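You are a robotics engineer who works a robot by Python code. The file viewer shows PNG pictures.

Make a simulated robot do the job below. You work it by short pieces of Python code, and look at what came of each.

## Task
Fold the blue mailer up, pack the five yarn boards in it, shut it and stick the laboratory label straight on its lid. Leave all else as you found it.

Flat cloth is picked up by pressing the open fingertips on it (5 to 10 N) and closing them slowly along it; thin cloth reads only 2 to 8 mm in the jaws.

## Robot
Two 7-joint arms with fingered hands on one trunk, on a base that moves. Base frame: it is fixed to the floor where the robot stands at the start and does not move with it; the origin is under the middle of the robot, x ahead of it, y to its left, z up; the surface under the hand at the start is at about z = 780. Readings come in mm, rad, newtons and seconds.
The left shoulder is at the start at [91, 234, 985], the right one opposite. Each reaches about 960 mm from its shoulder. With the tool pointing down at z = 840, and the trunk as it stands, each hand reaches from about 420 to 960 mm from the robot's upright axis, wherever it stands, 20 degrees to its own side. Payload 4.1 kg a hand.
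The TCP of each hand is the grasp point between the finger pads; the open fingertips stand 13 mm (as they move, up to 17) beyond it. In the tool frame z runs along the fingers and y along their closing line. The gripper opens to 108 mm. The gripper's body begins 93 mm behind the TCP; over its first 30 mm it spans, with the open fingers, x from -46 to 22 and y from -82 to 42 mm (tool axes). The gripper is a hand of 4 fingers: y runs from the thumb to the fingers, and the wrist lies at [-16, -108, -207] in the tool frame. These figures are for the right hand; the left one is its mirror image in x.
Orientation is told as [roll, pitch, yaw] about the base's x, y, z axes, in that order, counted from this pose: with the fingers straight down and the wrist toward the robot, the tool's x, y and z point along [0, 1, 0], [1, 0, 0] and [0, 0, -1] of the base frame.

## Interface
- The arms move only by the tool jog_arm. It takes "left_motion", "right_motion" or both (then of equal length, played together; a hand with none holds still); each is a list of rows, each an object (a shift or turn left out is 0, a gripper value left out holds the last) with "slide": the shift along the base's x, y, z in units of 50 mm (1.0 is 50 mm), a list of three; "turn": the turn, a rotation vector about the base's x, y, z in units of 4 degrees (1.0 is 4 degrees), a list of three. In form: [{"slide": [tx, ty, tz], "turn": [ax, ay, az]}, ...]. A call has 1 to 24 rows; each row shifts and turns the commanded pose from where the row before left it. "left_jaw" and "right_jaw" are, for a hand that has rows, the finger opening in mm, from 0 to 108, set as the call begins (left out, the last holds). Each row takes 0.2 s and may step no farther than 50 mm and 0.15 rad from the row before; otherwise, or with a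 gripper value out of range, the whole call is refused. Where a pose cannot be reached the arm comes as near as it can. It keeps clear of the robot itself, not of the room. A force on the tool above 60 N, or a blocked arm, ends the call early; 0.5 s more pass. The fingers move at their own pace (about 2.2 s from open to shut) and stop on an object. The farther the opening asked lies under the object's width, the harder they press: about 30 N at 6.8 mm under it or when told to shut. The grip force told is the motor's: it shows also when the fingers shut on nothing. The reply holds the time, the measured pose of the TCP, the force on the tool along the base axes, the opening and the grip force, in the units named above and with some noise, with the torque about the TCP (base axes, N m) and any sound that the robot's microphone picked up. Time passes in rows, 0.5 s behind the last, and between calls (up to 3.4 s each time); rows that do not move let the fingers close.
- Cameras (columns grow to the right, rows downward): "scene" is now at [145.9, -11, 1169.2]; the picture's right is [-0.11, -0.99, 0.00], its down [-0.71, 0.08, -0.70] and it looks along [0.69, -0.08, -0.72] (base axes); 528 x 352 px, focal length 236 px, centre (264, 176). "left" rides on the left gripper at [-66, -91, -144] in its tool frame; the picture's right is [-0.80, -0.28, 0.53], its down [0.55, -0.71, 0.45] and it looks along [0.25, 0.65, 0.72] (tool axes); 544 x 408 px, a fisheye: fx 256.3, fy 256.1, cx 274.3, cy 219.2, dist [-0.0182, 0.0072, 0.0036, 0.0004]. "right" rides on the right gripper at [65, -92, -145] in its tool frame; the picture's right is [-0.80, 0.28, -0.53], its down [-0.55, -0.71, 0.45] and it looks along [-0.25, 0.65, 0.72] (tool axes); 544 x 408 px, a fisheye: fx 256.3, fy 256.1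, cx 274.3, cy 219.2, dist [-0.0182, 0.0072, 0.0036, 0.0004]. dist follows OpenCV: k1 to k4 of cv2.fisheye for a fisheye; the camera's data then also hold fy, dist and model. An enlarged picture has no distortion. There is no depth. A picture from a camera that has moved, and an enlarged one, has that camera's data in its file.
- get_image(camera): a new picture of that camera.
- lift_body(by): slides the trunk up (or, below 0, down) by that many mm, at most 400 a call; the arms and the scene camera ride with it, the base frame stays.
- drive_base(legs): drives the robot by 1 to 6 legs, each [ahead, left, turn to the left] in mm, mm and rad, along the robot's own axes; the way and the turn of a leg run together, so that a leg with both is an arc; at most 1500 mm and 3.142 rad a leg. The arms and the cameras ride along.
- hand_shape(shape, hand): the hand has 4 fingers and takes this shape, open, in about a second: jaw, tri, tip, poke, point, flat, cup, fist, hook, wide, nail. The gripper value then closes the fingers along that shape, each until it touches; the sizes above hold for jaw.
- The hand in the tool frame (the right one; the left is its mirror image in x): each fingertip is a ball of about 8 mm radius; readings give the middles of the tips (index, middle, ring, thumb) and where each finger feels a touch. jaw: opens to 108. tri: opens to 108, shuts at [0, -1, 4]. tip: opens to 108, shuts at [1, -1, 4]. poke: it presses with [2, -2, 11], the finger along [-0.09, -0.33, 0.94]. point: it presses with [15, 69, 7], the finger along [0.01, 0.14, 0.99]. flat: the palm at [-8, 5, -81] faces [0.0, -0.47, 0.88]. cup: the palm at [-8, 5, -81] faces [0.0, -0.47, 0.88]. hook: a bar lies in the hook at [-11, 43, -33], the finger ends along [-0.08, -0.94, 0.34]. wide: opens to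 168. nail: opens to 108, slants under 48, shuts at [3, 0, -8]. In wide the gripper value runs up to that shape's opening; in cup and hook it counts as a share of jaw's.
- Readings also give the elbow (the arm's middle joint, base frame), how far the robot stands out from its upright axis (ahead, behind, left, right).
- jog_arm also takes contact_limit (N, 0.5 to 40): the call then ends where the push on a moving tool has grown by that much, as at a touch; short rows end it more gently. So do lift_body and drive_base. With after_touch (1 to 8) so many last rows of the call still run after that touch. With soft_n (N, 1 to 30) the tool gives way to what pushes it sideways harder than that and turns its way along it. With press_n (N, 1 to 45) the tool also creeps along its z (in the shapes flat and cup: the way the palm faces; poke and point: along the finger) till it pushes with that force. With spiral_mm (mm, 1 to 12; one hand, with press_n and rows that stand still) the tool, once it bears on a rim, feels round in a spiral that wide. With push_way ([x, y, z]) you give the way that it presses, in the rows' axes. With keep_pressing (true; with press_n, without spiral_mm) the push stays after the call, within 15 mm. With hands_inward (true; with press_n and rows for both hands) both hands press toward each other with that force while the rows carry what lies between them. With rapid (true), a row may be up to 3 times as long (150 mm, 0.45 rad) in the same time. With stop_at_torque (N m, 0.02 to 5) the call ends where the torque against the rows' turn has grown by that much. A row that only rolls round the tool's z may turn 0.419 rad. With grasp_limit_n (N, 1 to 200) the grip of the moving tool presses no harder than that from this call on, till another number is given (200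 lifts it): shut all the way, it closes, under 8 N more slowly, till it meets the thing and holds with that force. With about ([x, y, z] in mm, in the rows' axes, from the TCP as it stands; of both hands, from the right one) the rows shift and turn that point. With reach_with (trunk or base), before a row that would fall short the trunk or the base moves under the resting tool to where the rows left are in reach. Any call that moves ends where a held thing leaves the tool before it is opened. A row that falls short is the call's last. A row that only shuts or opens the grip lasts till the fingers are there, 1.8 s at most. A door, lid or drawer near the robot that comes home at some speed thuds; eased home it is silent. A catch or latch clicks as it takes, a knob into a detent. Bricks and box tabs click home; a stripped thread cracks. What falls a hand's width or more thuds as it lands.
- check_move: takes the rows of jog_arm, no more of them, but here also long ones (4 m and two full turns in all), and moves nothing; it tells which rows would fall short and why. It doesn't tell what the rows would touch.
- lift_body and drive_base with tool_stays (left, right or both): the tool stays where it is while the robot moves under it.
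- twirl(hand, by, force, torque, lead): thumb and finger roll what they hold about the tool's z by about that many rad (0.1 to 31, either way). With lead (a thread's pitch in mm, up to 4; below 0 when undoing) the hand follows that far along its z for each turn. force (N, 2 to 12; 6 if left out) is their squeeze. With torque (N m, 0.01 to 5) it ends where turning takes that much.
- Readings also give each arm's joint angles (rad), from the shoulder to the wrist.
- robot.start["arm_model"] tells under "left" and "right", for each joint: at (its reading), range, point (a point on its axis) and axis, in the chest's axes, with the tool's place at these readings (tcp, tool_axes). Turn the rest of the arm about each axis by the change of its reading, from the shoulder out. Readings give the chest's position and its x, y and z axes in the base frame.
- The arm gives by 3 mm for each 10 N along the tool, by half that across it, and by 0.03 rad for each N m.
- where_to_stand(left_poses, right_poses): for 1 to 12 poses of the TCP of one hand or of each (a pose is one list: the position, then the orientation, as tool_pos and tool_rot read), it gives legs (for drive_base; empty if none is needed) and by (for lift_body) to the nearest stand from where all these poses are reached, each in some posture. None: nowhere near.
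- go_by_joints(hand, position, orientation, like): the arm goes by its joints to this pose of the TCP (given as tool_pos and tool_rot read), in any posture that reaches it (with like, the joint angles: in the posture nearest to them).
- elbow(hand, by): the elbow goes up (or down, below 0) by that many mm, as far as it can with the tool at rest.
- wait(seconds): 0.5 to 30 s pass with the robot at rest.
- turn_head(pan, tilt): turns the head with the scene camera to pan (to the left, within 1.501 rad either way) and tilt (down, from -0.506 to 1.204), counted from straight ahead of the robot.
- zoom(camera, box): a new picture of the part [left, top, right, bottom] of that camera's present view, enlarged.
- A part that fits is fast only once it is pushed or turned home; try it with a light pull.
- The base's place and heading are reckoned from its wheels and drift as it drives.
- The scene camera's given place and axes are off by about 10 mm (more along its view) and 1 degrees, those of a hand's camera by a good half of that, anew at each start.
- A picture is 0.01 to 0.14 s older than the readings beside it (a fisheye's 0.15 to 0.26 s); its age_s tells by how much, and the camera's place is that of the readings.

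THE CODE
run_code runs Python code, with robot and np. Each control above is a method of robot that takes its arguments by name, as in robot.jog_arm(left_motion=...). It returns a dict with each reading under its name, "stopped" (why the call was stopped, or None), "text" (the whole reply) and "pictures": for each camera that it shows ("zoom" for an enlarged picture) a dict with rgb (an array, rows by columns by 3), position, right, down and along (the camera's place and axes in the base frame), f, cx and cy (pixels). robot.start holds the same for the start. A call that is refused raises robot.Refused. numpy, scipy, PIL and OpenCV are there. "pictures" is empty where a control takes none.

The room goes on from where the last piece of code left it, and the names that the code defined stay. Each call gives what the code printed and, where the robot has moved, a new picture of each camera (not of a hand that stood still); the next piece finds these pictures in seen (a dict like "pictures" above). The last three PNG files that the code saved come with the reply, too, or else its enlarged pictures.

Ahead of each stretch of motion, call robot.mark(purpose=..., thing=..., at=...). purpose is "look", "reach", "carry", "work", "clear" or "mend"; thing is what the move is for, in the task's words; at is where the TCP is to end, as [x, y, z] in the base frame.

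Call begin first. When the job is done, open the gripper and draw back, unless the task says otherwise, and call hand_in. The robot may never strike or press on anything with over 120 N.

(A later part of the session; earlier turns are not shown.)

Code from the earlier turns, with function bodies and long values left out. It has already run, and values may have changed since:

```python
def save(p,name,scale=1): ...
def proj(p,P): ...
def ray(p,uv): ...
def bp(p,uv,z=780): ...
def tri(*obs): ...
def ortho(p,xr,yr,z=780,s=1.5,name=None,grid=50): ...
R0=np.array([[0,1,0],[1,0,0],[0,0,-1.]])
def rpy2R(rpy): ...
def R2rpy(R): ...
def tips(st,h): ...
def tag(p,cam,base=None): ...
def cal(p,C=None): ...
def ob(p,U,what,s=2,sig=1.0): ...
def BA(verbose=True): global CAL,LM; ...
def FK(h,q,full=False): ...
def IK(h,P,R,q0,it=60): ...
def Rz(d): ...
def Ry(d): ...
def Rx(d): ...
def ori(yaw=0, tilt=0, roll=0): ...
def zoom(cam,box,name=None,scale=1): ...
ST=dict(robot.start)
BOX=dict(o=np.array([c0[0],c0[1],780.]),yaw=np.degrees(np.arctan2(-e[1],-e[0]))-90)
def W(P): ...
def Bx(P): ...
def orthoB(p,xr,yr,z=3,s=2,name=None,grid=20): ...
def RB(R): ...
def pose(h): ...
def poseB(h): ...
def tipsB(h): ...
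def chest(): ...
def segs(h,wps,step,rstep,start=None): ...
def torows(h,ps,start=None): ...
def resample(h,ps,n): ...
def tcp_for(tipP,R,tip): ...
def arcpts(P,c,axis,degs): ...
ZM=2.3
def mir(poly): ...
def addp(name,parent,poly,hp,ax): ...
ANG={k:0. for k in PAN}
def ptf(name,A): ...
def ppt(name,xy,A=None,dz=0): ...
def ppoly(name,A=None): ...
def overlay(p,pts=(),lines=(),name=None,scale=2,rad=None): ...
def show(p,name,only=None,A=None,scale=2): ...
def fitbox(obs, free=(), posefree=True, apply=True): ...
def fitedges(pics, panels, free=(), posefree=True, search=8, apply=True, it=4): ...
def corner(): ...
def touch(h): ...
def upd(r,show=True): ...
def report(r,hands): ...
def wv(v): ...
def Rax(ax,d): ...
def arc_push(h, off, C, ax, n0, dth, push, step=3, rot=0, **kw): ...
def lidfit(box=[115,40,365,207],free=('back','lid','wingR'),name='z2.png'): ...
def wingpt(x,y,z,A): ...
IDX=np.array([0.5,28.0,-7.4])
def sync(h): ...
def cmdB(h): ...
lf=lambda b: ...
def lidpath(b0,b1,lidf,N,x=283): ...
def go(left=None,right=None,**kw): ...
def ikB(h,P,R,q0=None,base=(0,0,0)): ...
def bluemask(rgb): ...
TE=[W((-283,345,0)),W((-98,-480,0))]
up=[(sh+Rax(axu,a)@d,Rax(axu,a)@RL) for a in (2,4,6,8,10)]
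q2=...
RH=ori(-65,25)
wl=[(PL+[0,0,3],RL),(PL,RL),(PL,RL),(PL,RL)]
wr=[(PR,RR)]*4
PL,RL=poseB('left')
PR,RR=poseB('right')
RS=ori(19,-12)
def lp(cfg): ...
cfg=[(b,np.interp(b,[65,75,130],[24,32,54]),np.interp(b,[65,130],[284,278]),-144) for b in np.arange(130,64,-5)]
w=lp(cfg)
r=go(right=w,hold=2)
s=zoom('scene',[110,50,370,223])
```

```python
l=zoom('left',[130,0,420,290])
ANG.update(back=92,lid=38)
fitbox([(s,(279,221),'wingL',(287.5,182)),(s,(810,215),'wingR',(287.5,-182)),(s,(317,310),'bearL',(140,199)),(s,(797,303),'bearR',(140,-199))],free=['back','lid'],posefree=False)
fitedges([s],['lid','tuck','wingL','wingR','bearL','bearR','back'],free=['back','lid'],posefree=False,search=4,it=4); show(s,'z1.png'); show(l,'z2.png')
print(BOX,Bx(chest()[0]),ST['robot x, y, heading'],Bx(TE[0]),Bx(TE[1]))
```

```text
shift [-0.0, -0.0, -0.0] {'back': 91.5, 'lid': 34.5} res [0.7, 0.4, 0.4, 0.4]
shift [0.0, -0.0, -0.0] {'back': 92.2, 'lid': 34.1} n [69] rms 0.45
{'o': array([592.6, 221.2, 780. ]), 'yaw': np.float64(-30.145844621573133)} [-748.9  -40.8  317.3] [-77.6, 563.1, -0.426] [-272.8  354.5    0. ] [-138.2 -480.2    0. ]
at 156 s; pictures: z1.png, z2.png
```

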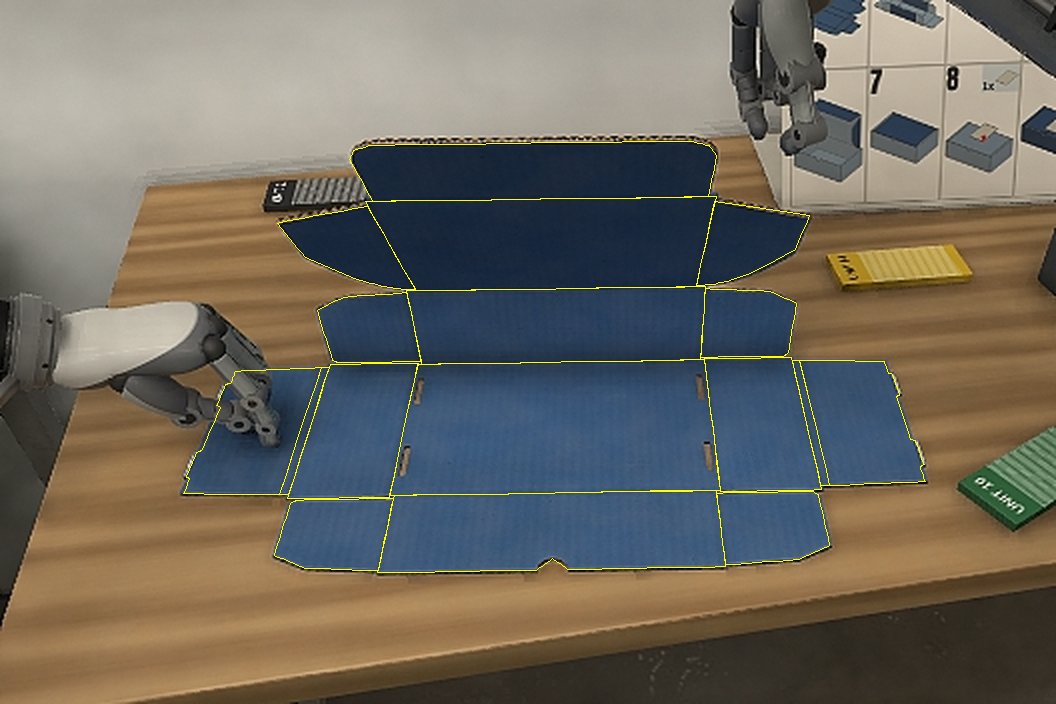

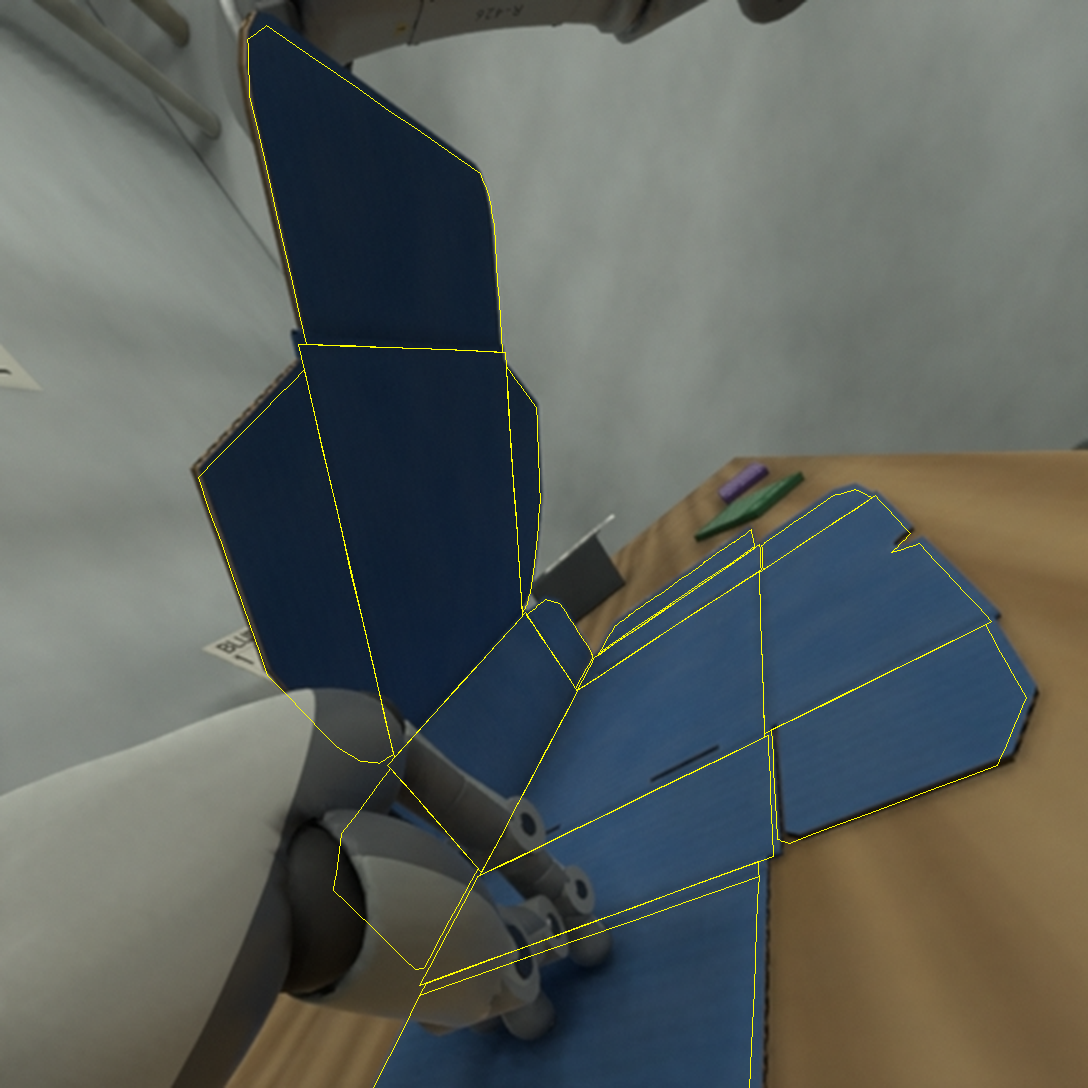

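```python
robot.mark(purpose='reach',thing="blue mailer (the back wall's left ear, to steady the wall)",at=W((80,150,45)).tolist())
r=upd(robot.drive_base(legs=[[110,0,0]],tool_stays='both'),False)
sync('left'); sync('right')
s=zoom('scene',[100,60,360,233]); fitedges([s],['front','fearL','fearR','inR','inL'],search=8,it=5); print(Bx(chest()[0]))
RP=Rx(-55)@R0; RF=ori(15,60)
PL,RL=poseB('left'); zt=RP[:,2]; G=np.array([80,150,45.])
wl=[(PL+[0,6,25],RL,12),(G-95*zt+[-30,0,0],RP,25),(G-90*zt,RP,15)]
wr=[((70,-255,215),ori(25,5),30),((-100,-235,180),ori(25,35),30),((-115,-120,165),RF,30),((-100,50,150),RF,30)]
for h,w in (('left',wl+[(G,RP)]),('right',wr+[((150,50,165),RF)])):
    q=None
    for x in w: q,sx=ikB(h,x[0],x[1],q); print(h,np.round(x[0]),np.round(q,2).tolist(),sx)
go(left=wl+[(G,RP)],right=wr,check=True)
```

```text
shift [-1.39, -0.79, 0.05] {} n [81] rms 0.48
[-640.   -29.4  319.1]
left [-17. 245.  36.] [0.59, 0.84, -0.36, 1.68, 1.78, -1.11, -0.83] err 0/0 margin 0.83(j4) elbow [-403.  492.  130.] wrist [-70. 423. 179.]
left [ 50. 228.  99.] [0.66, 0.86, -0.47, 1.7, 1.46, -0.82, 0.77] err 0/0 margin 0.82(j4) elbow [-386.  493.  147.] wrist [-58. 407. 205.]
left [ 80. 224.  97.] [0.72, 0.79, -0.47, 1.57, 1.47, -0.85, 0.7] err 0/0 margin 0.94(j4) elbow [-360.  472.  146.] wrist [-28. 403. 202.]
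left [ 80. 150.  45.] [0.7, 0.67, -0.58, 1.59, 1.27, -0.75, 0.81] err 0/0 margin 0.92(j4) elbow [-353.  436.  112.] wrist [-28. 329. 151.]
right [  70 -255  215] [1.02, 1.24, -0.75, 1.96, 1.19, -1.17, 0.62] err 0/0 margin 0.55(j4) elbow [-280. -545.  315.] wrist [ -37. -323.  412.]
right [-100 -235  180] [0.23, 1.55, -0.62, 2.49, -0.09, -0.73, 1.53] err 28/3 margin 0.02(j4) elbow [-448. -631.  302.] wrist [-268. -346.  283.]
right [-115 -120  165] [0.24, 0.76, -0.88, 2.44, -0.87, -1.09, 1.3] err 0/0 margin 0.07(j4) elbow [-418. -490.   41.] wrist [-336. -196.  175.]
right [-100   50  150] [0.39, 0.24, -1.01, 2.12, -0.99, -1.17, 1.11] err 0/0 margin 0.39(j4) elbow [-377. -298.  -24.] wrist [-321.  -26.  160.]
right [150  50 165] [0.74, 0.28, -0.74, 1.48, -0.79, -0.75, 1.38] err 0/0 margin 0.68(j2) elbow [-256. -280.   62.] wrist [-71. -26. 175.]
20 rows: right hand would fall short: row 12 (row 12: joint 3, 4 at its end (1 is at the shoulder); short by 11.0 mm and 0.035 rad; another posture of the arm reaches the last pose; with reach_with the robot looks for a place from which the rows are in reach)
left fingertips at the last pose, as now bent (base frame): [[737.0, 300.0, 829.0], [734.0, 324.0, 814.0], [747.0, 324.0, 799.0], [751.0, 305.0, 829.0]]
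right fingertips at the last pose, as now bent (base frame): [[538.0, 315.0, 957.0], [483.0, 318.0, 952.0], [469.0, 304.0, 953.0], [509.0, 320.0, 910.0]]
at 159 s; pictures: scene, 198_zoom.png
```

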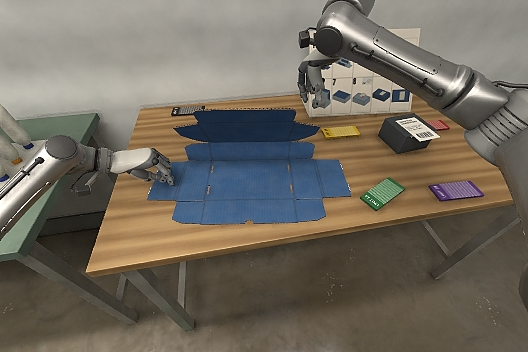

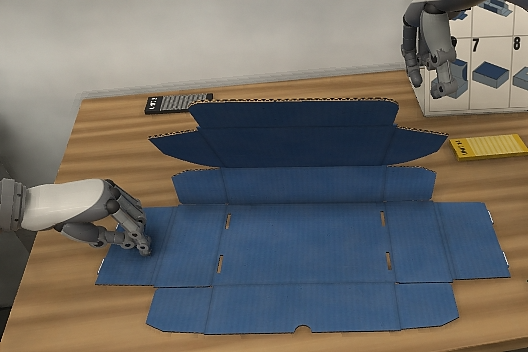

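```python
THB=np.array([-1.2,-27.5,-9.0])
def tuckpath(ds,y=45):
    w=[]
    for d in ds:
        A=dict(ANG); A['back']=90; A['lid']=d; R=ori(20,np.interp(d,[-40,35],[15,35]))
        w.append((tcp_for(ppt('tuck',(368,y),A,dz=10),R,THB),R,22))
    return w
R1=ori(20,35); e_r=ppt('tuck',(389,45))-ppt('tuck',(388,45))
P1=tcp_for(ppt('tuck',(368,45),dz=20),R1,THB)
wr=[((60,-170,290),ori(20,5),30),((-30,-60,325),ori(20,25),30),(P1+50*e_r,R1,25),(P1,R1,15)]
q=None
for x in wr+tuckpath([20,0,-20,-40]): q,sx=ikB('right',x[0],x[1],q); print(np.round(x[0]),np.round(q,2).tolist(),sx)
go(left=wl+[(G,RP)],right=wr,check=True)
```

```text
[  60 -170  290] [1.34, 1.15, -0.92, 1.98, 1.19, -1.32, 0.9] err 0/0 margin 0.53(j4) elbow [-235. -497.  374.] wrist [ -53. -228.  487.]
[-30 -60 325] [1.45, 1.11, -1.1, 2.38, 0.73, -1.38, 1.44] err 0/0 margin 0.13(j4) elbow [-220. -473.  396.] wrist [-199. -139.  467.]
[-66.  56. 285.] [1.51, 0.77, -1.36, 2.37, 0.33, -1.62, 1.71] err 0/0 margin 0.14(j4) elbow [-160. -356.  369.] wrist [-255.  -31.  392.]
[-36.  56. 245.] [1.39, 0.74, -1.36, 2.28, 0.2, -1.54, 1.65] err 0/0 margin 0.23(j4) elbow [-161. -362.  323.] wrist [-226.  -31.  352.]
[ 26.  56. 279.] [1.47, 0.78, -1.29, 2.1, 0.41, -1.36, 1.54] err 0/0 margin 0.41(j4) elbow [-162. -365.  356.] wrist [-155.  -28.  401.]
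[ 98.  56. 293.] [1.52, 0.75, -1.26, 1.84, 0.6, -1.2, 1.37] err 0/0 margin 0.67(j4) elbow [-159. -348.  374.] wrist [-72. -23. 432.]
[171.  56. 281.] [1.55, 0.65, -1.25, 1.52, 0.77, -1.06, 1.16] err 0/0 margin 0.94(j6) elbow [-151. -312.  374.] wrist [ 13. -19. 437.]
[236.  56. 245.] [1.56, 0.5, -1.24, 1.13, 0.94, -0.96, 0.89] err 0/0 margin 0.90(j2) elbow [-145. -254.  360.] wrist [ 93. -13. 416.]
20 rows: every row is in reach
left fingertips at the last pose, as now bent (base frame): [[737.0, 300.0, 829.0], [734.0, 324.0, 814.0], [747.0, 324.0, 799.0], [751.0, 305.0, 829.0]]
right fingertips at the last pose, as now bent (base frame): [[607.0, 286.0, 1046.0], [554.0, 285.0, 1063.0], [543.0, 269.0, 1068.0], [560.0, 293.0, 1015.0]]
at 159 s; pictures: scene
```

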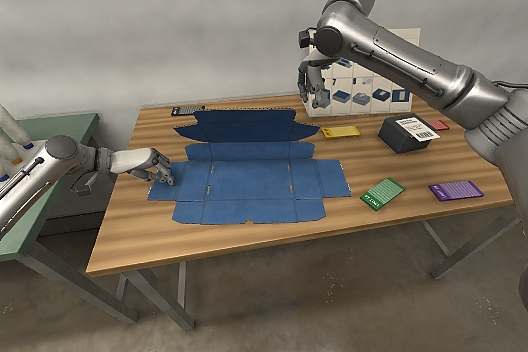

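```python
P1=tcp_for(ppt('tuck',(372,45),dz=22),R1,THB)
wr=[((60,-170,290),ori(20,5),30),((-30,-60,325),ori(20,25),30),(P1+45*e_r,R1,25),(P1,R1,12)]
r=go(left=wl+[(G,RP,18)],right=wr,left_jaw=52)
print(tipsB('left'))
s=zoom('scene',[130,90,290,197],'z1.png',2); l=zoom('left',[180,120,400,340]); show(l,'z2.png',only=['bearL','back','base','wingL'])
```

```text
t=164.9 
  left P [ 78.6 152.8  40.9] rpy [-55.7   0.1  -0.1] F [-0.5, 0.87, 0.5] w 51.5 g 0.1 lag [ 1.4 -2.8  4.1] touch None
  right P [-40.7  56.7 246.9] rpy [ -0.  -34.9  20.2] F [-0.54, -0.66, -0.7] w 39.3 g 0.0 lag [ 0.5 -1.1 -0.3] touch None
[[111.2 143.6  46. ]
 [111.7 154.5  30. ]
 [112.4 168.   18.6]
 [ 44.7 152.1  36.6]]
at 165 s; pictures: scene, right, left, z1.png, z2.png
```

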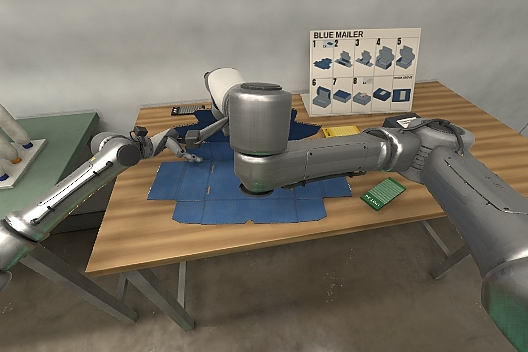

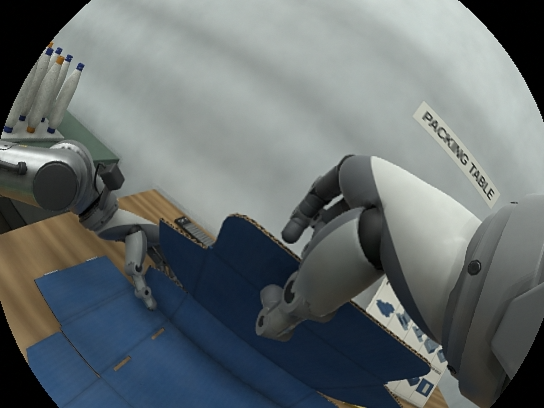

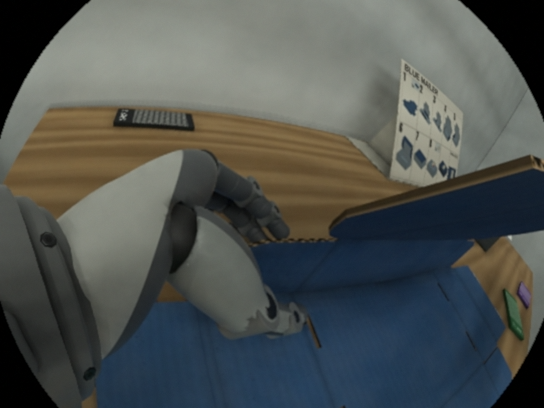

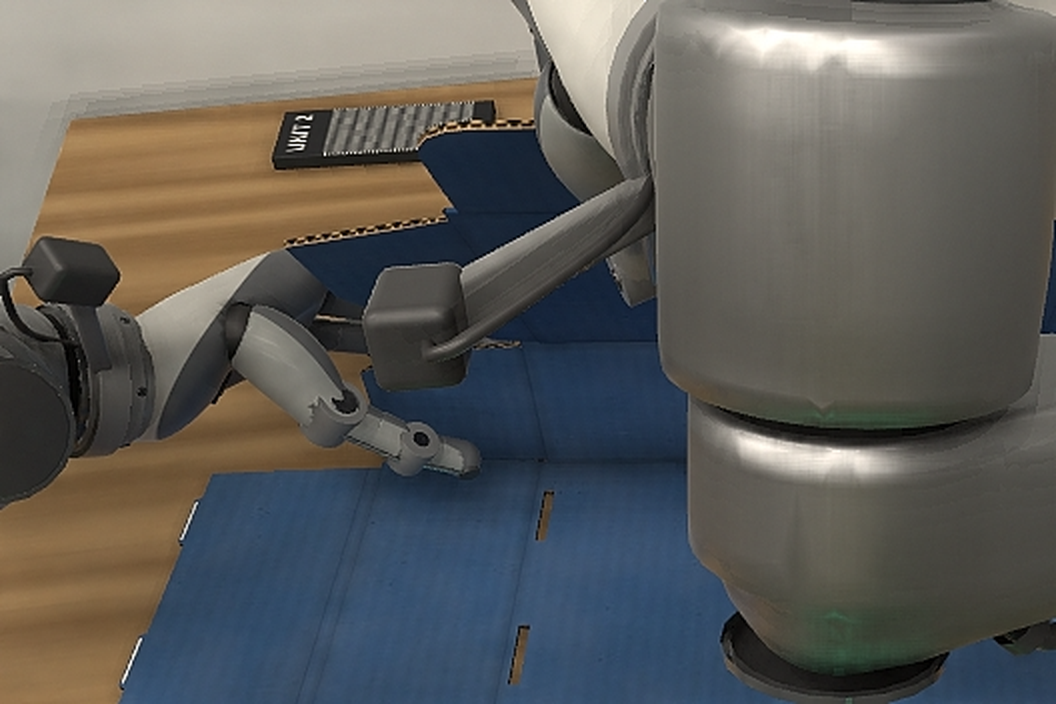

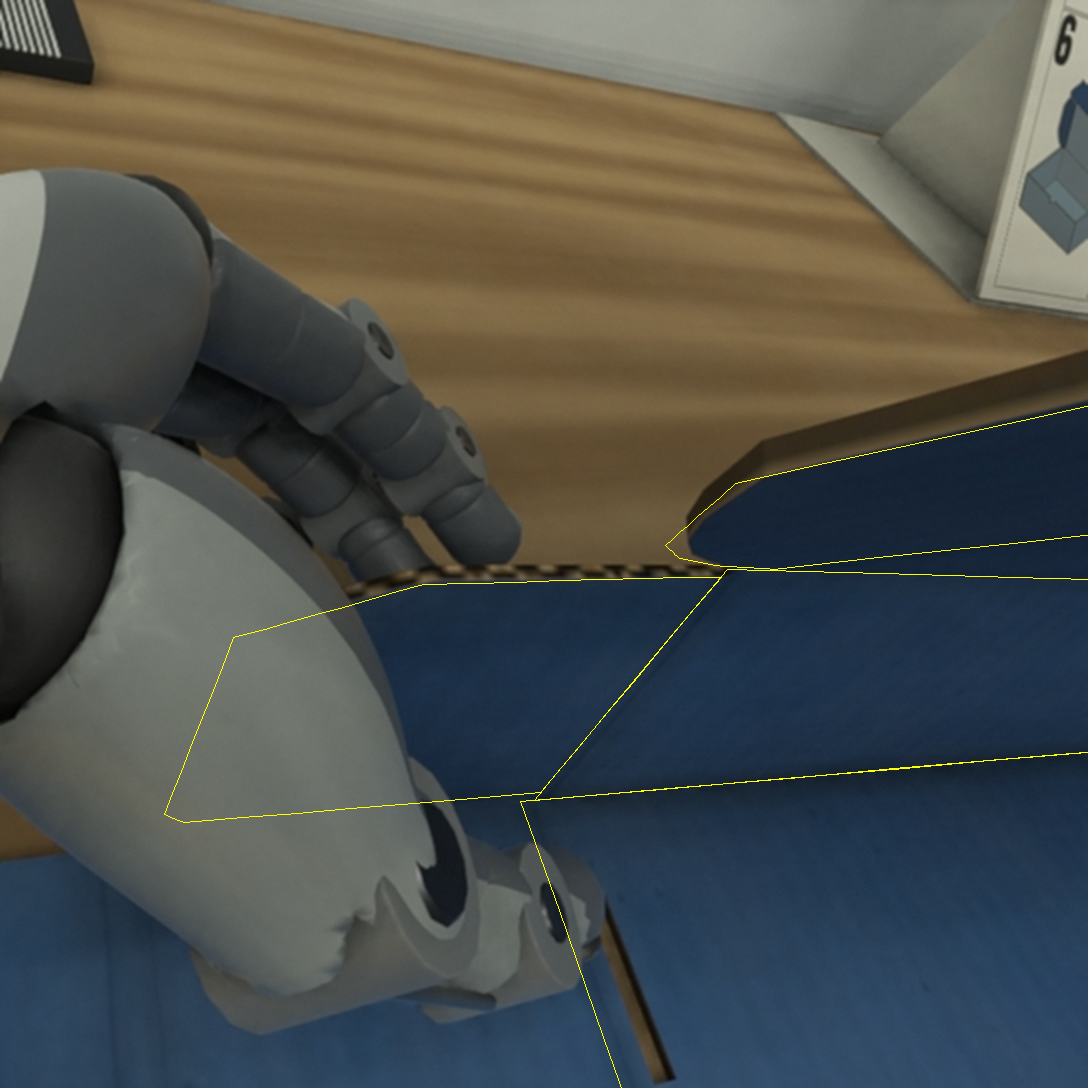

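```python
sync('left'); sync('right')
robot.mark(purpose='work',thing='blue mailer (steady the back wall and bend the lid back upright)',at=W((200,56,265)).tolist())
r=go(left=[((80,143,47),RP,4)],hold=5,left_jaw=0)
print(tipsB('left'))
r=go(left=[(poseB('left')[0],None)],hold=5,press_n=9,push_way=[0,0,-1],keep_pressing=True)
r=go(right=tuckpath([33,25,15,5,-5,-15,-25]),hold=3)
ANG.update(back=90,lid=-25)
s=zoom('scene',[110,50,370,223]); show(s,'z1.png'); l=zoom('left',[180,120,400,340]); show(l,'z2.png',only=['bearL','back','base','wingL'])
```

```text
t=167.0 
  left P [ 81.9 142.7  46.3] rpy [-55.    0.2   0.2] F [0.06, 0.25, -0.13] w 0.0 g 16.6 lag [-1.9  0.3  0.7] touch [[80.4, 134.4, 50.1], [80.3, 143.4, 35.5], [79.8, 157.3, 23.5], [77.0, 139.4, 44.0]]
  right F [ 0.1 -0.1 -0.1]
[[ 86.  135.   50.7]
 [ 87.3 143.2  35.6]
 [ 86.3 157.6  23.9]
 [ 69.  139.9  44.2]]
t=168.7 
  left P [ 83.9 142.6  47.2] rpy [-55.3  -0.1   0.1] F [-0.0, 0.29, 9.04] w 0.0 g 29.8 lag [ 0.  -0.7 -1.8] touch [[82.3, 134.5, 51.8], [80.5, 146.4, 35.8], [81.0, 157.7, 25.2], [78.5, 139.7, 46.6]]
  right F [-0.2 -0.   0.3]
t=172.6 
  left F [4.4 0.7 8.8]
  right P [189.1  54.2 274.7] rpy [ -0.1 -19.4  19.8] F [-0.16, 0.17, 0.65] w 38.5 g 0.1 lag [-1.1  1.8 -0.9] touch [None, None, None, [169.6, 41.2, 266.9]]
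at 173 s; pictures: scene, right, left, z1.png, z2.png
```

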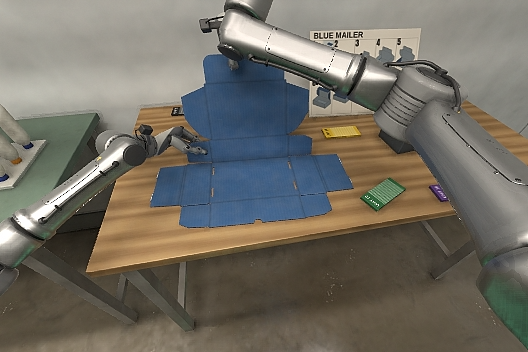

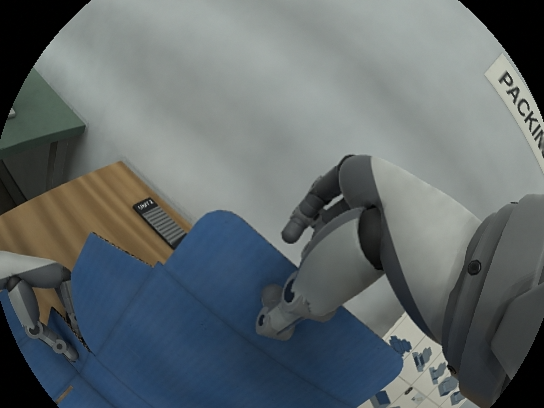

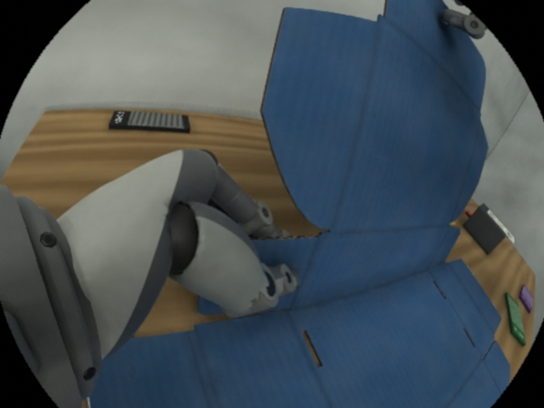

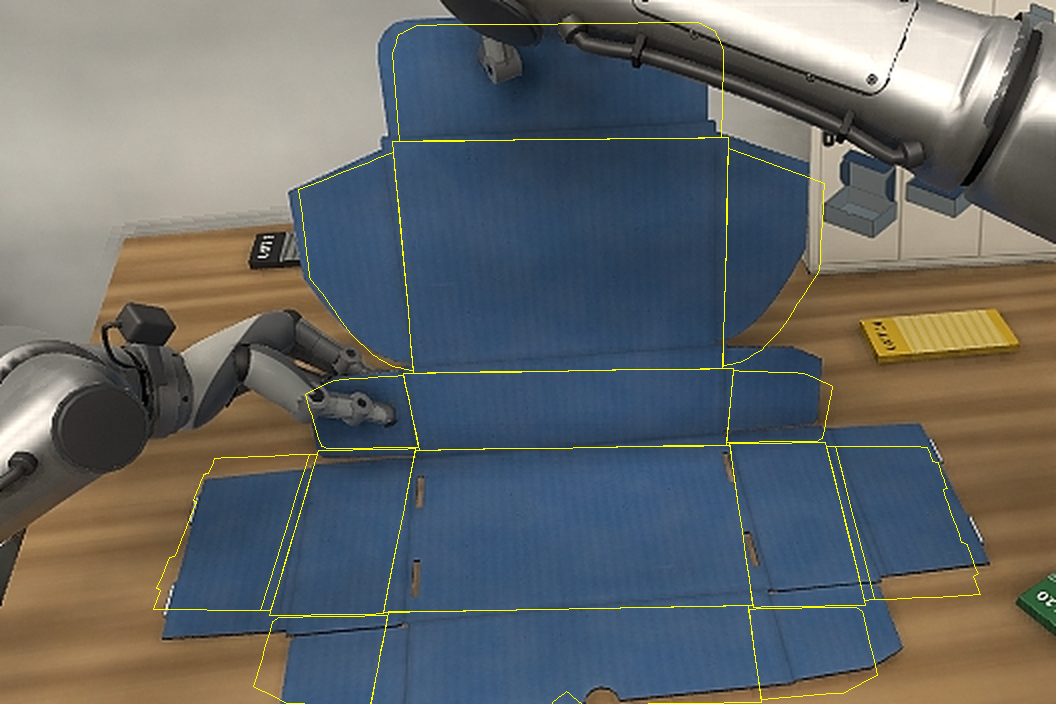

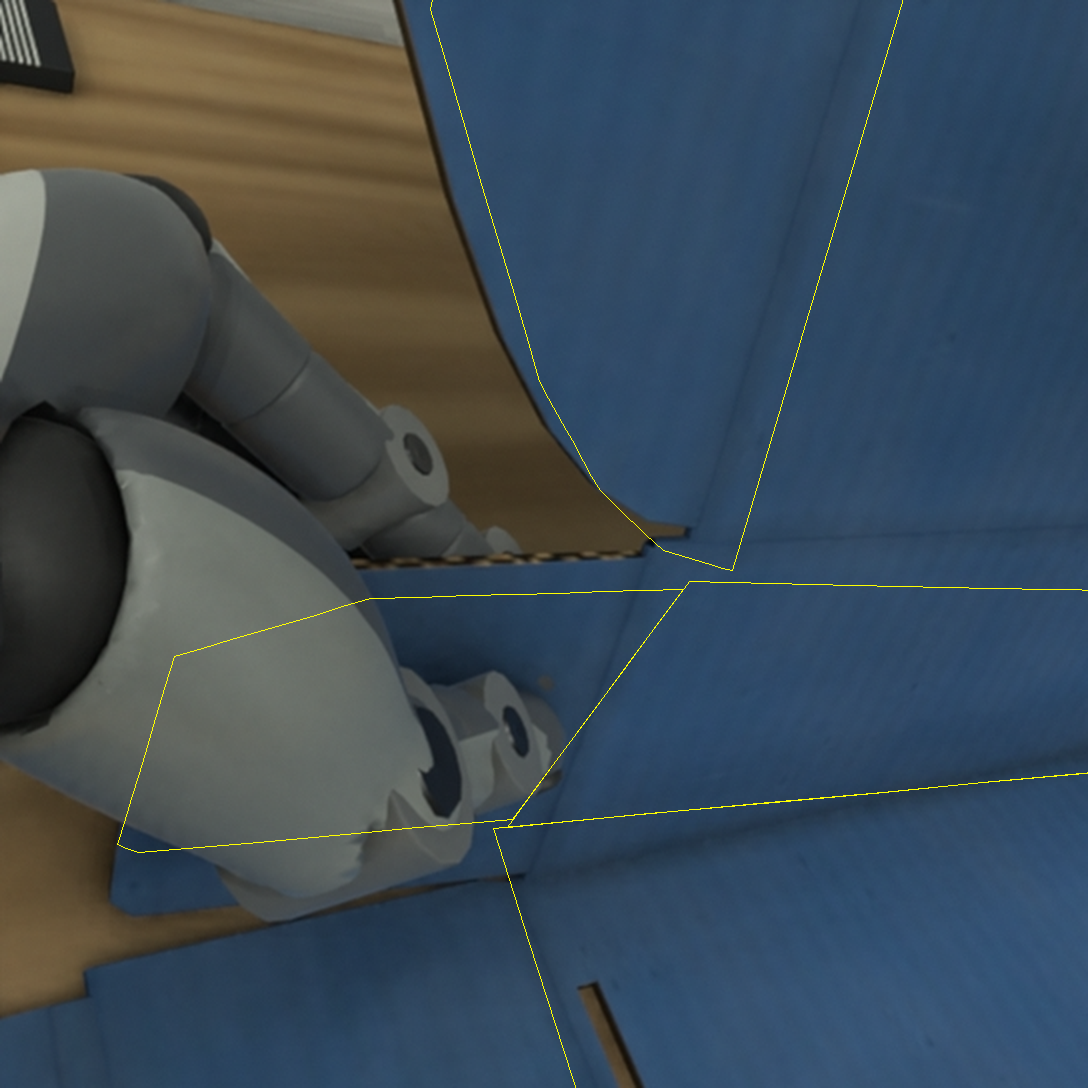

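```python
ANG.update(back=75,lid=-5)
fitbox([(s,(163,638),'inL',(-75.7,283)),(s,(205,478),'inL',(75.7,283)),(s,(989,563),'inR',(-75.7,-283)),(s,(919,424),'inR',(75.7,-283)),(s,(902,649),'fearR',(-140,-199)),
 (s,(289,191),'wingL',(287.5,182)),(s,(382,137),'lid',(317.8,114.5)),(s,(714,121),'lid',(317.8,-114.5)),(s,(821,358),'bearR',(140,-199)),(l,(688,528),'lid',(158,114.5)),(l,(523,877),'back',(83,122.3))],free=['back','lid'])
show(s,'z1.png'); print(BOX,ST['right_mean force'])
```

```text
shift [1.35, -7.2, 5.36] {'back': 73.7, 'lid': -5.2} res [0.9, 1.8, 0.7, 0.4, 0.6, 0.3, 1.0, 0.2, 0.9, 7.4, 3.5]
{'o': array([588.6, 214.3, 780. ]), 'yaw': np.float64(-24.738125267871556)} [-0.05, 0.23, 0.65]
at 173 s; pictures: z1.png
```

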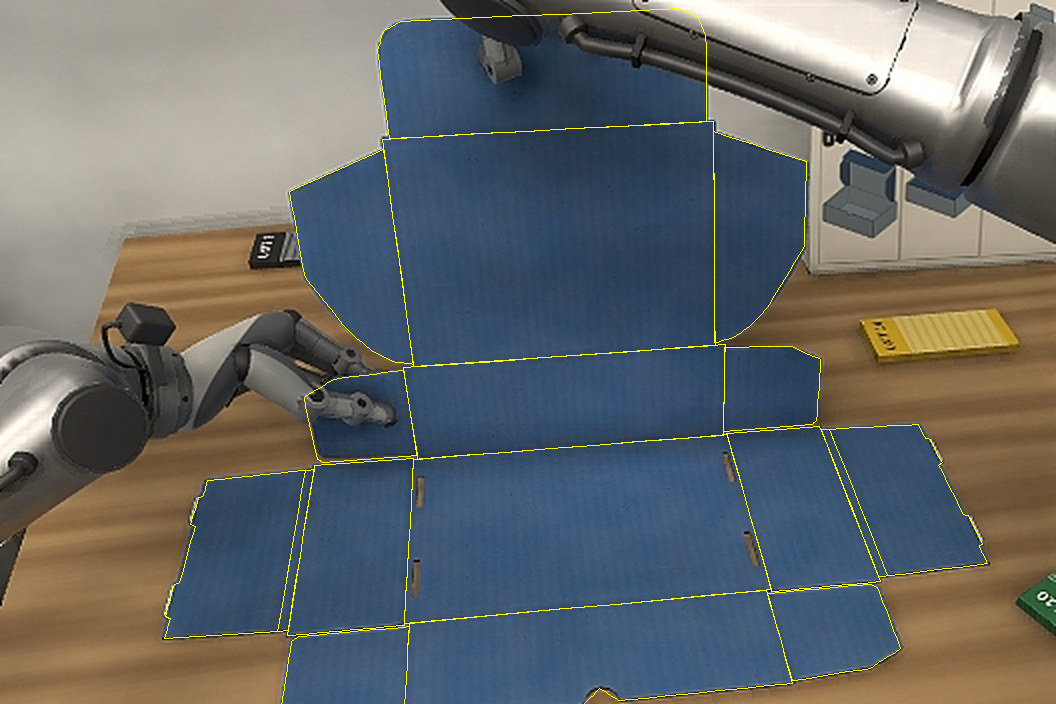

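```python
sync('left'); sync('right')
PL,RL=cmdB('left'); print(PL,np.degrees(R2rpy(RL)))
Cc=np.array([81.5,PL[1],ZM])
wl=[(PL,RL)]*3+[(Cc+Ry(-a)@(PL-Cc),Ry(-a*1.5)@RL) for a in (3,6,9,12,15)]
r=go(left=wl,hold=1,press_n=20,push_way=[0,0,-1],keep_pressing=True)
r=go(right=tuckpath([-28,-34],y=40),hold=3)
ANG.update(back=86,lid=-28)
s=zoom('scene',[110,50,370,223])
fitedges([s],['front','fearL','fearR','inR','inL'],search=12,it=6)
fitedges([s],['lid','tuck','wingL','wingR','bearR','back'],free=['back','lid'],posefree=False,search=10,it=6); show(s,'z1.png')
```

```text
[ 95.4 141.1  41.5] [-55.4   0.2  -4.9]
t=174.9 
  left P [ 83.8 141.7  44.4] rpy [-53.7 -21.8  -5.1] F [-2.9, 1.52, 21.3] w 0.0 g 29.6 lag [ 0.7 -1.9 -4.3] touch [[83.4, 131.3, 50.9], [84.2, 144.0, 37.6], [86.2, 157.9, 24.3], [81.1, 139.2, 41.5]]
  right F [-0.9  0.5  0.4]
t=177.4 
  left F [-1.6  1.1 21. ]
  right P [217.2  53.1 256.8] rpy [  0.2 -16.6  19.8] F [-0.45, -0.19, 0.97] w 39.9 g 0.1 lag [ 0.2 -2.1  0.9] touch [None, None, None, [198.9, 40.4, 249.8]]
shift [3.27, -1.4, 1.0] {} n [72] rms 0.62
shift [0.0, 0.0, 0.0] {'back': 88.7, 'lid': -32.3} n [60] rms 0.59
at 177 s; pictures: scene, right, left, z1.png
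```

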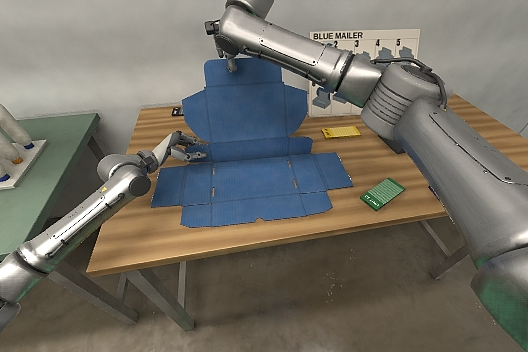

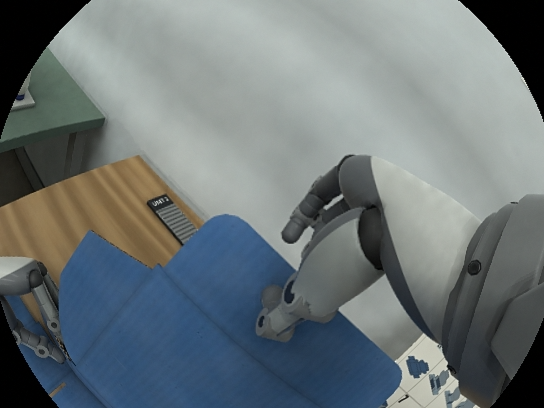

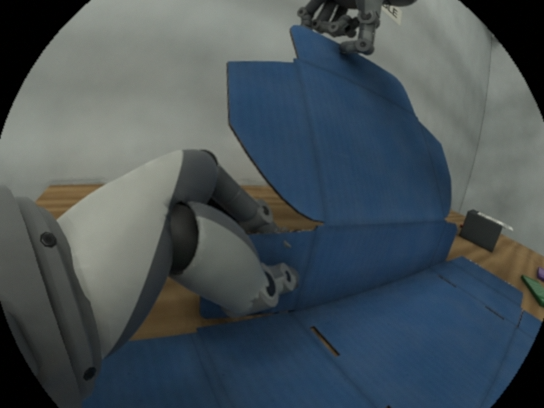

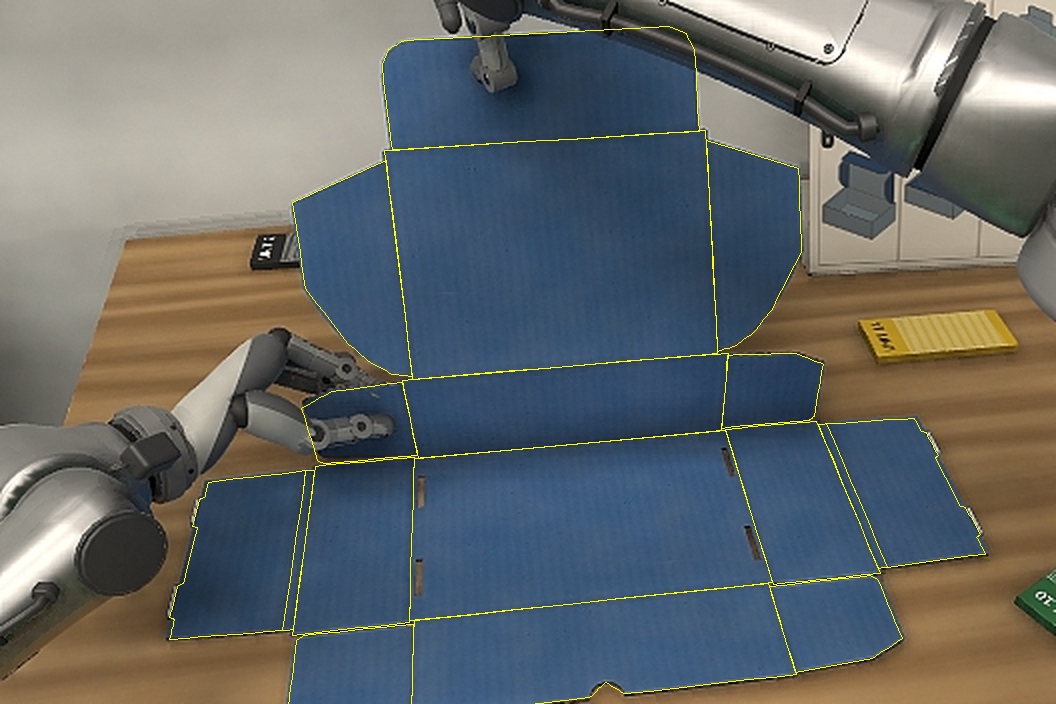

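```python
r=upd(robot.wait(seconds=15),False); report(r,['right'])
w=tuckpath([-25,-15,-5,5,15,22],y=40)
robot.mark(purpose='clear',thing='blue mailer (let go of the lid)',at=W(w[-1][0]).tolist())
r=go(right=w[:5],hold=2)
ANG.update(back=90,lid=5)
s=zoom('scene',[110,50,370,223])
fitedges([s],['lid','tuck','wingL','wingR','bearR','back'],free=['back','lid'],posefree=False,search=15,it=6); show(s,'z1.png')
```

```text
t=192.4 
  left F [-1.9  1.  20.8]
  right P [214.9  50.6 256.8] rpy [  0.2 -16.6  18.8] F [-0.72, 0.17, 0.5] w 40.2 g 0.0 lag [ 0.1 -1.9  0.9] touch [None, None, None, [196.4, 38.0, 250.8]]
t=195.3 
  left F [-5.9  2.2 20.7]
  right P [ 43.2  52.6 282.5] rpy [ -0.3 -29.7  20.1] F [0.01, -0.1, 0.3] w 40.4 g 0.0 lag [ 0.5 -1.8  2.3] touch [[54.3, 60.0, 302.4], None, None, None]
shift [0.0, 0.0, 0.0] {'back': 90.5, 'lid': 8.5} n [38] rms 1.16
at 195 s; pictures: scene, right, z1.png
```

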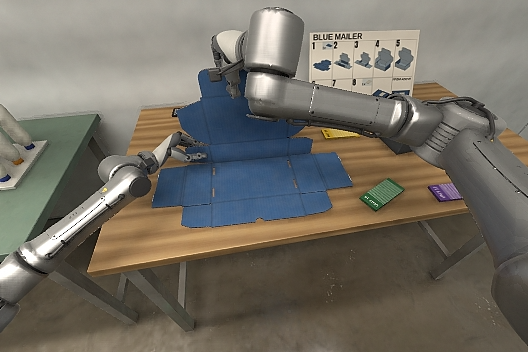

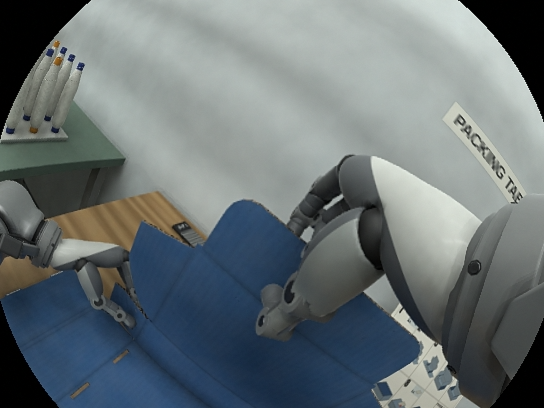

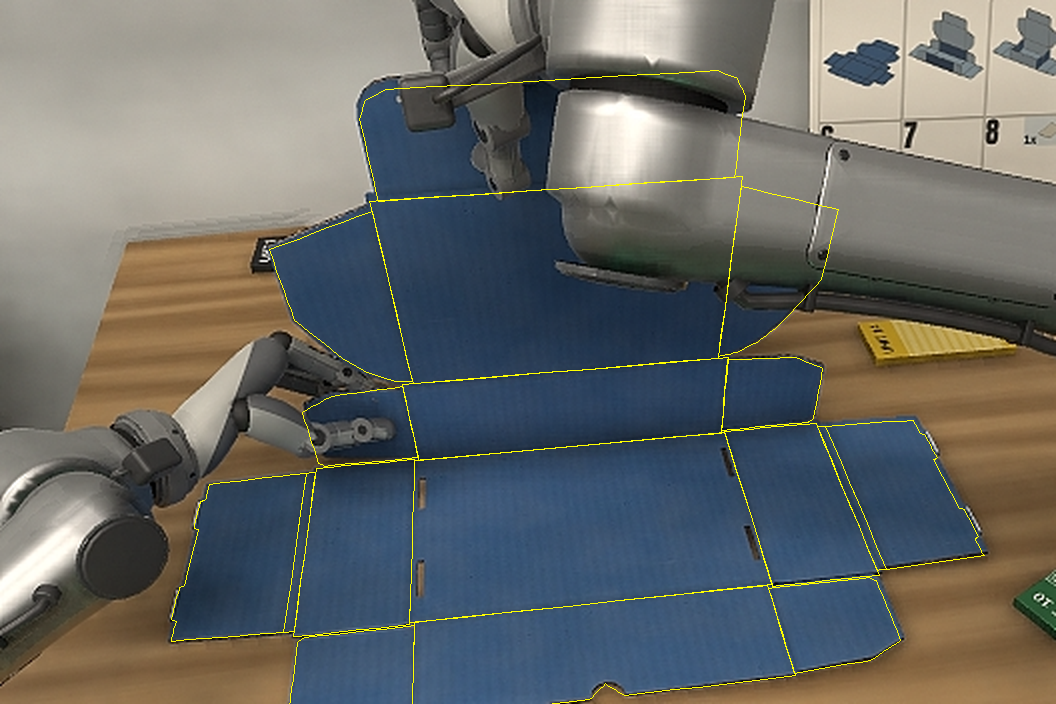

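```python
sync('left'); sync('right')
PL,RL=poseB('left'); PR,RR=poseB('right')
RHo=ori(-82,0); RT=ori(43,10)
TC=THB+[4.7,2.6,8.3]
robot.mark(purpose='clear',thing='blue mailer (let go of the ear and the lid)',at=W(PL-90*RL[:,2]).tolist())
r=go(left=[(PL+[2,0,0],RL),(PL+[3,0,1],RL),(PL+[3,2,2],RL),(PL+[3,4,3],RL),(PL+[3,0,0]-45*RP[:,2],Ry(-10)@RP,15),(PL+[3,0,0]-100*RP[:,2],RP,25)],
     right=[(PR+[12,0,4],RR,8),(PR+[8,-5,45],RR,15),((-40,-20,310),ori(30,30),30)],left_jaw=108)
sync('left'); sync('right')
ANG.update(back=86,lid=0)
s=zoom('scene',[110,50,370,223])
fitedges([s],['front','fearL','fearR','inR','inL'],search=8,it=5)
fitedges([s],['lid','tuck','wingL','wingR','bearL','bearR','back'],free=['back','lid'],posefree=False,search=10,it=6); show(s,'z1.png')
E0=np.array([-158.3,-45,0.]); n=np.array([-1.,0,0])
wl=[((20,215,115),ori(-45,5),25),((8,110,100),RHo,25),((8,55,45),RHo,20),((8,55,22),RHo,10)]
wr=[((-80,-75,200),ori(43,20),30),(tcp_for(E0+9*n+[0,0,45],RT,TC),RT,30),(tcp_for(E0+9*n+[0,0,14],RT,TC),RT,15)]
go(left=wl,right=wr,check=True)
```

```text
t=198.5 
  left P [ 85.6 224.   94.8] rpy [-54.4   0.3  -0.2] F [0.01, 0.22, 0.7] w 103.9 g 0.0 lag [-1.   0.4  6.8] touch None
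  right P [-39.3 -21.1 311.4] rpy [  0.1 -29.7  29.9] F [0.27, 0.12, 0.0] w 38.7 g 0.0 lag [-0.7  1.1 -1.4] touch None
shift [0.34, 4.47, -1.34] {} n [69] rms 0.49
shift [0.0, 0.0, -0.0] {'back': 76.4, 'lid': -3.0} n [73] rms 0.65
23 rows: every row is in reach
left fingertips at the last pose, as now bent (base frame): [[597.0, 207.0, 797.0], [616.0, 202.0, 797.0], [632.0, 196.0, 801.0], [649.0, 319.0, 799.0]]
right fingertips at the last pose, as now bent (base frame): [[471.0, 259.0, 808.0], [439.0, 237.0, 846.0], [439.0, 219.0, 854.0], [420.0, 240.0, 800.0]]
at 198 s; pictures: scene, right, left, z1.png
```

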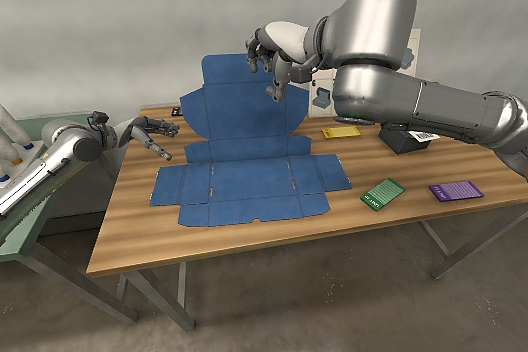

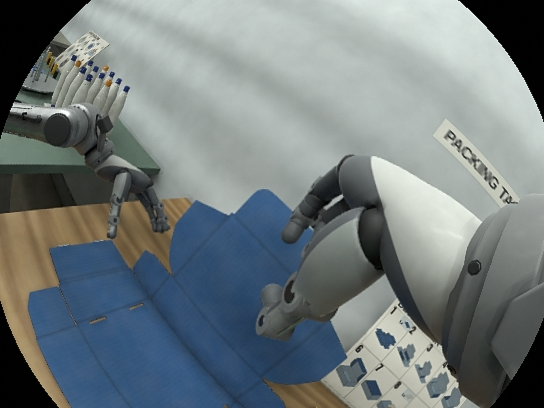

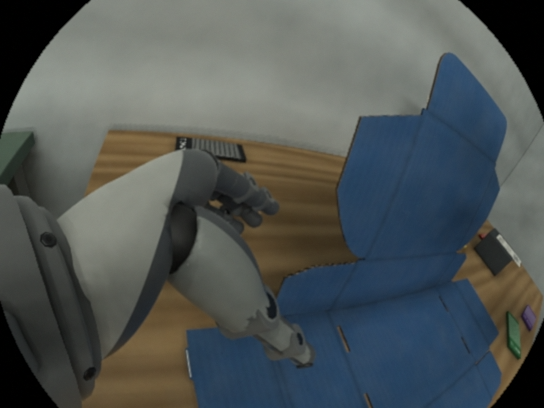

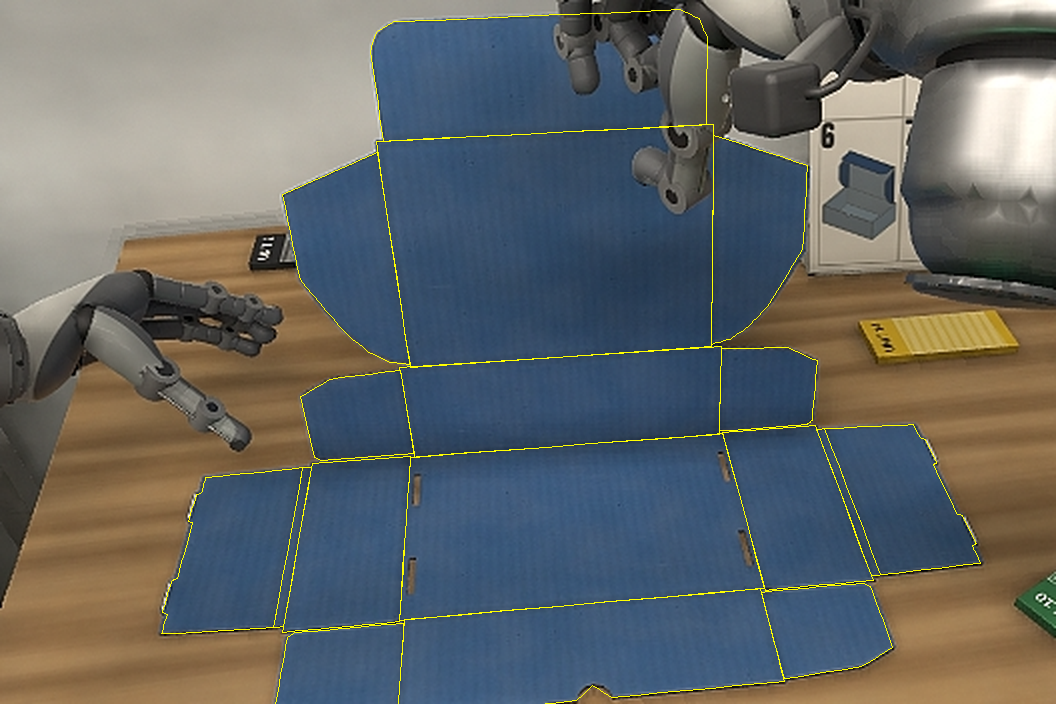

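```python
robot.mark(purpose='reach',thing="blue mailer (hold the floor; front wall's edge)",at=W(tcp_for(E0+[0,0,1],RT,TC)).tolist())
wl=[((10,235,115),ori(-40,5),28),((5,120,100),RHo,28),((8,55,45),RHo,22),((8,55,20),RHo,12)]
r=go(left=wl,right=wr)
sync('left'); sync('right')
r=go(left=[(poseB('left')[0],None)],hold=9,press_n=30,push_way=[0,0,-1],keep_pressing=True)
print(tipsB('left'))
rr=zoom('right',[120,180,400,408])
fitedges([rr],['front','fearR','fearL'],search=14,it=5,apply=False); show(rr,'z1.png')
r=go(right=[(tcp_for(E0+9*n+[0,0,-4],RT,TC),RT,2)],contact_limit=2.5)
print(r.get('right_touch'),ST['right_fingertips'],tipsB('right'))
```

```text
t=203.8 
  left P [ 6.7 54.1 19.6] rpy [ -0.1   0.1 -82.1] F [0.28, 0.35, -0.5] w 103.9 g 0.1 lag [1.3 0.9 0.4] touch None
  right P [-147.   -30.1   16.5] rpy [  0.3 -10.   42.8] F [-0.08, -1.25, -0.7] w 38.7 g 0.1 lag [ 0.1 -0.7  1.1] touch None
t=206.3 
  left P [ 7.4 55.2 12.7] rpy [  1.   -2.2 -82.2] F [-2.11, 3.51, 22.91] w 102.6 g 0.1 lag [ 0.4 -0.6 -6.9] touch [None, [24.5, -7.4, 3.0], None, [6.0, 119.5, 1.6]]
  right F [ 0.2 -0.1  0. ]
[[  6.9  -6.7  10.3]
 [ 25.2  -5.1  11.3]
 [ 43.2  -2.5  15.6]
 [  7.6 118.3   9.3]]
shift [-3.14, 0.26, -0.17] {} n [27] rms 0.74
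t=208.7 stopped in row 9 (right hand): the force on the tool changed by as much as was asked; the commanded pose now lies on the row's line, as far along as the tool got
  left F [-5.9 10.3 31.3]
  right P [-147.3  -29.3    4.1] rpy [-0.2 -9.9 43. ] F [0.26, -0.32, 1.2] w 39.0 g 0.0 lag [0. 0. 0.] touch [None, None, None, [-167.6, -43.2, -0.8]]
[None, None, None, [3.6, -24.8, 0.6]] [[1.4, 26.5, -7.2], [-9.6, -4.0, -51.1], [-25.9, -8.2, -59.5], [-1.1, -27.9, -9.4]] [[-130.1  -11.3   15.8]
 [-150.2  -44.9   53.8]
 [-143.2  -60.6   61.4]
 [-167.9  -49.9    8.6]]
at 209 s; pictures: scene, right, left, z1.png
```

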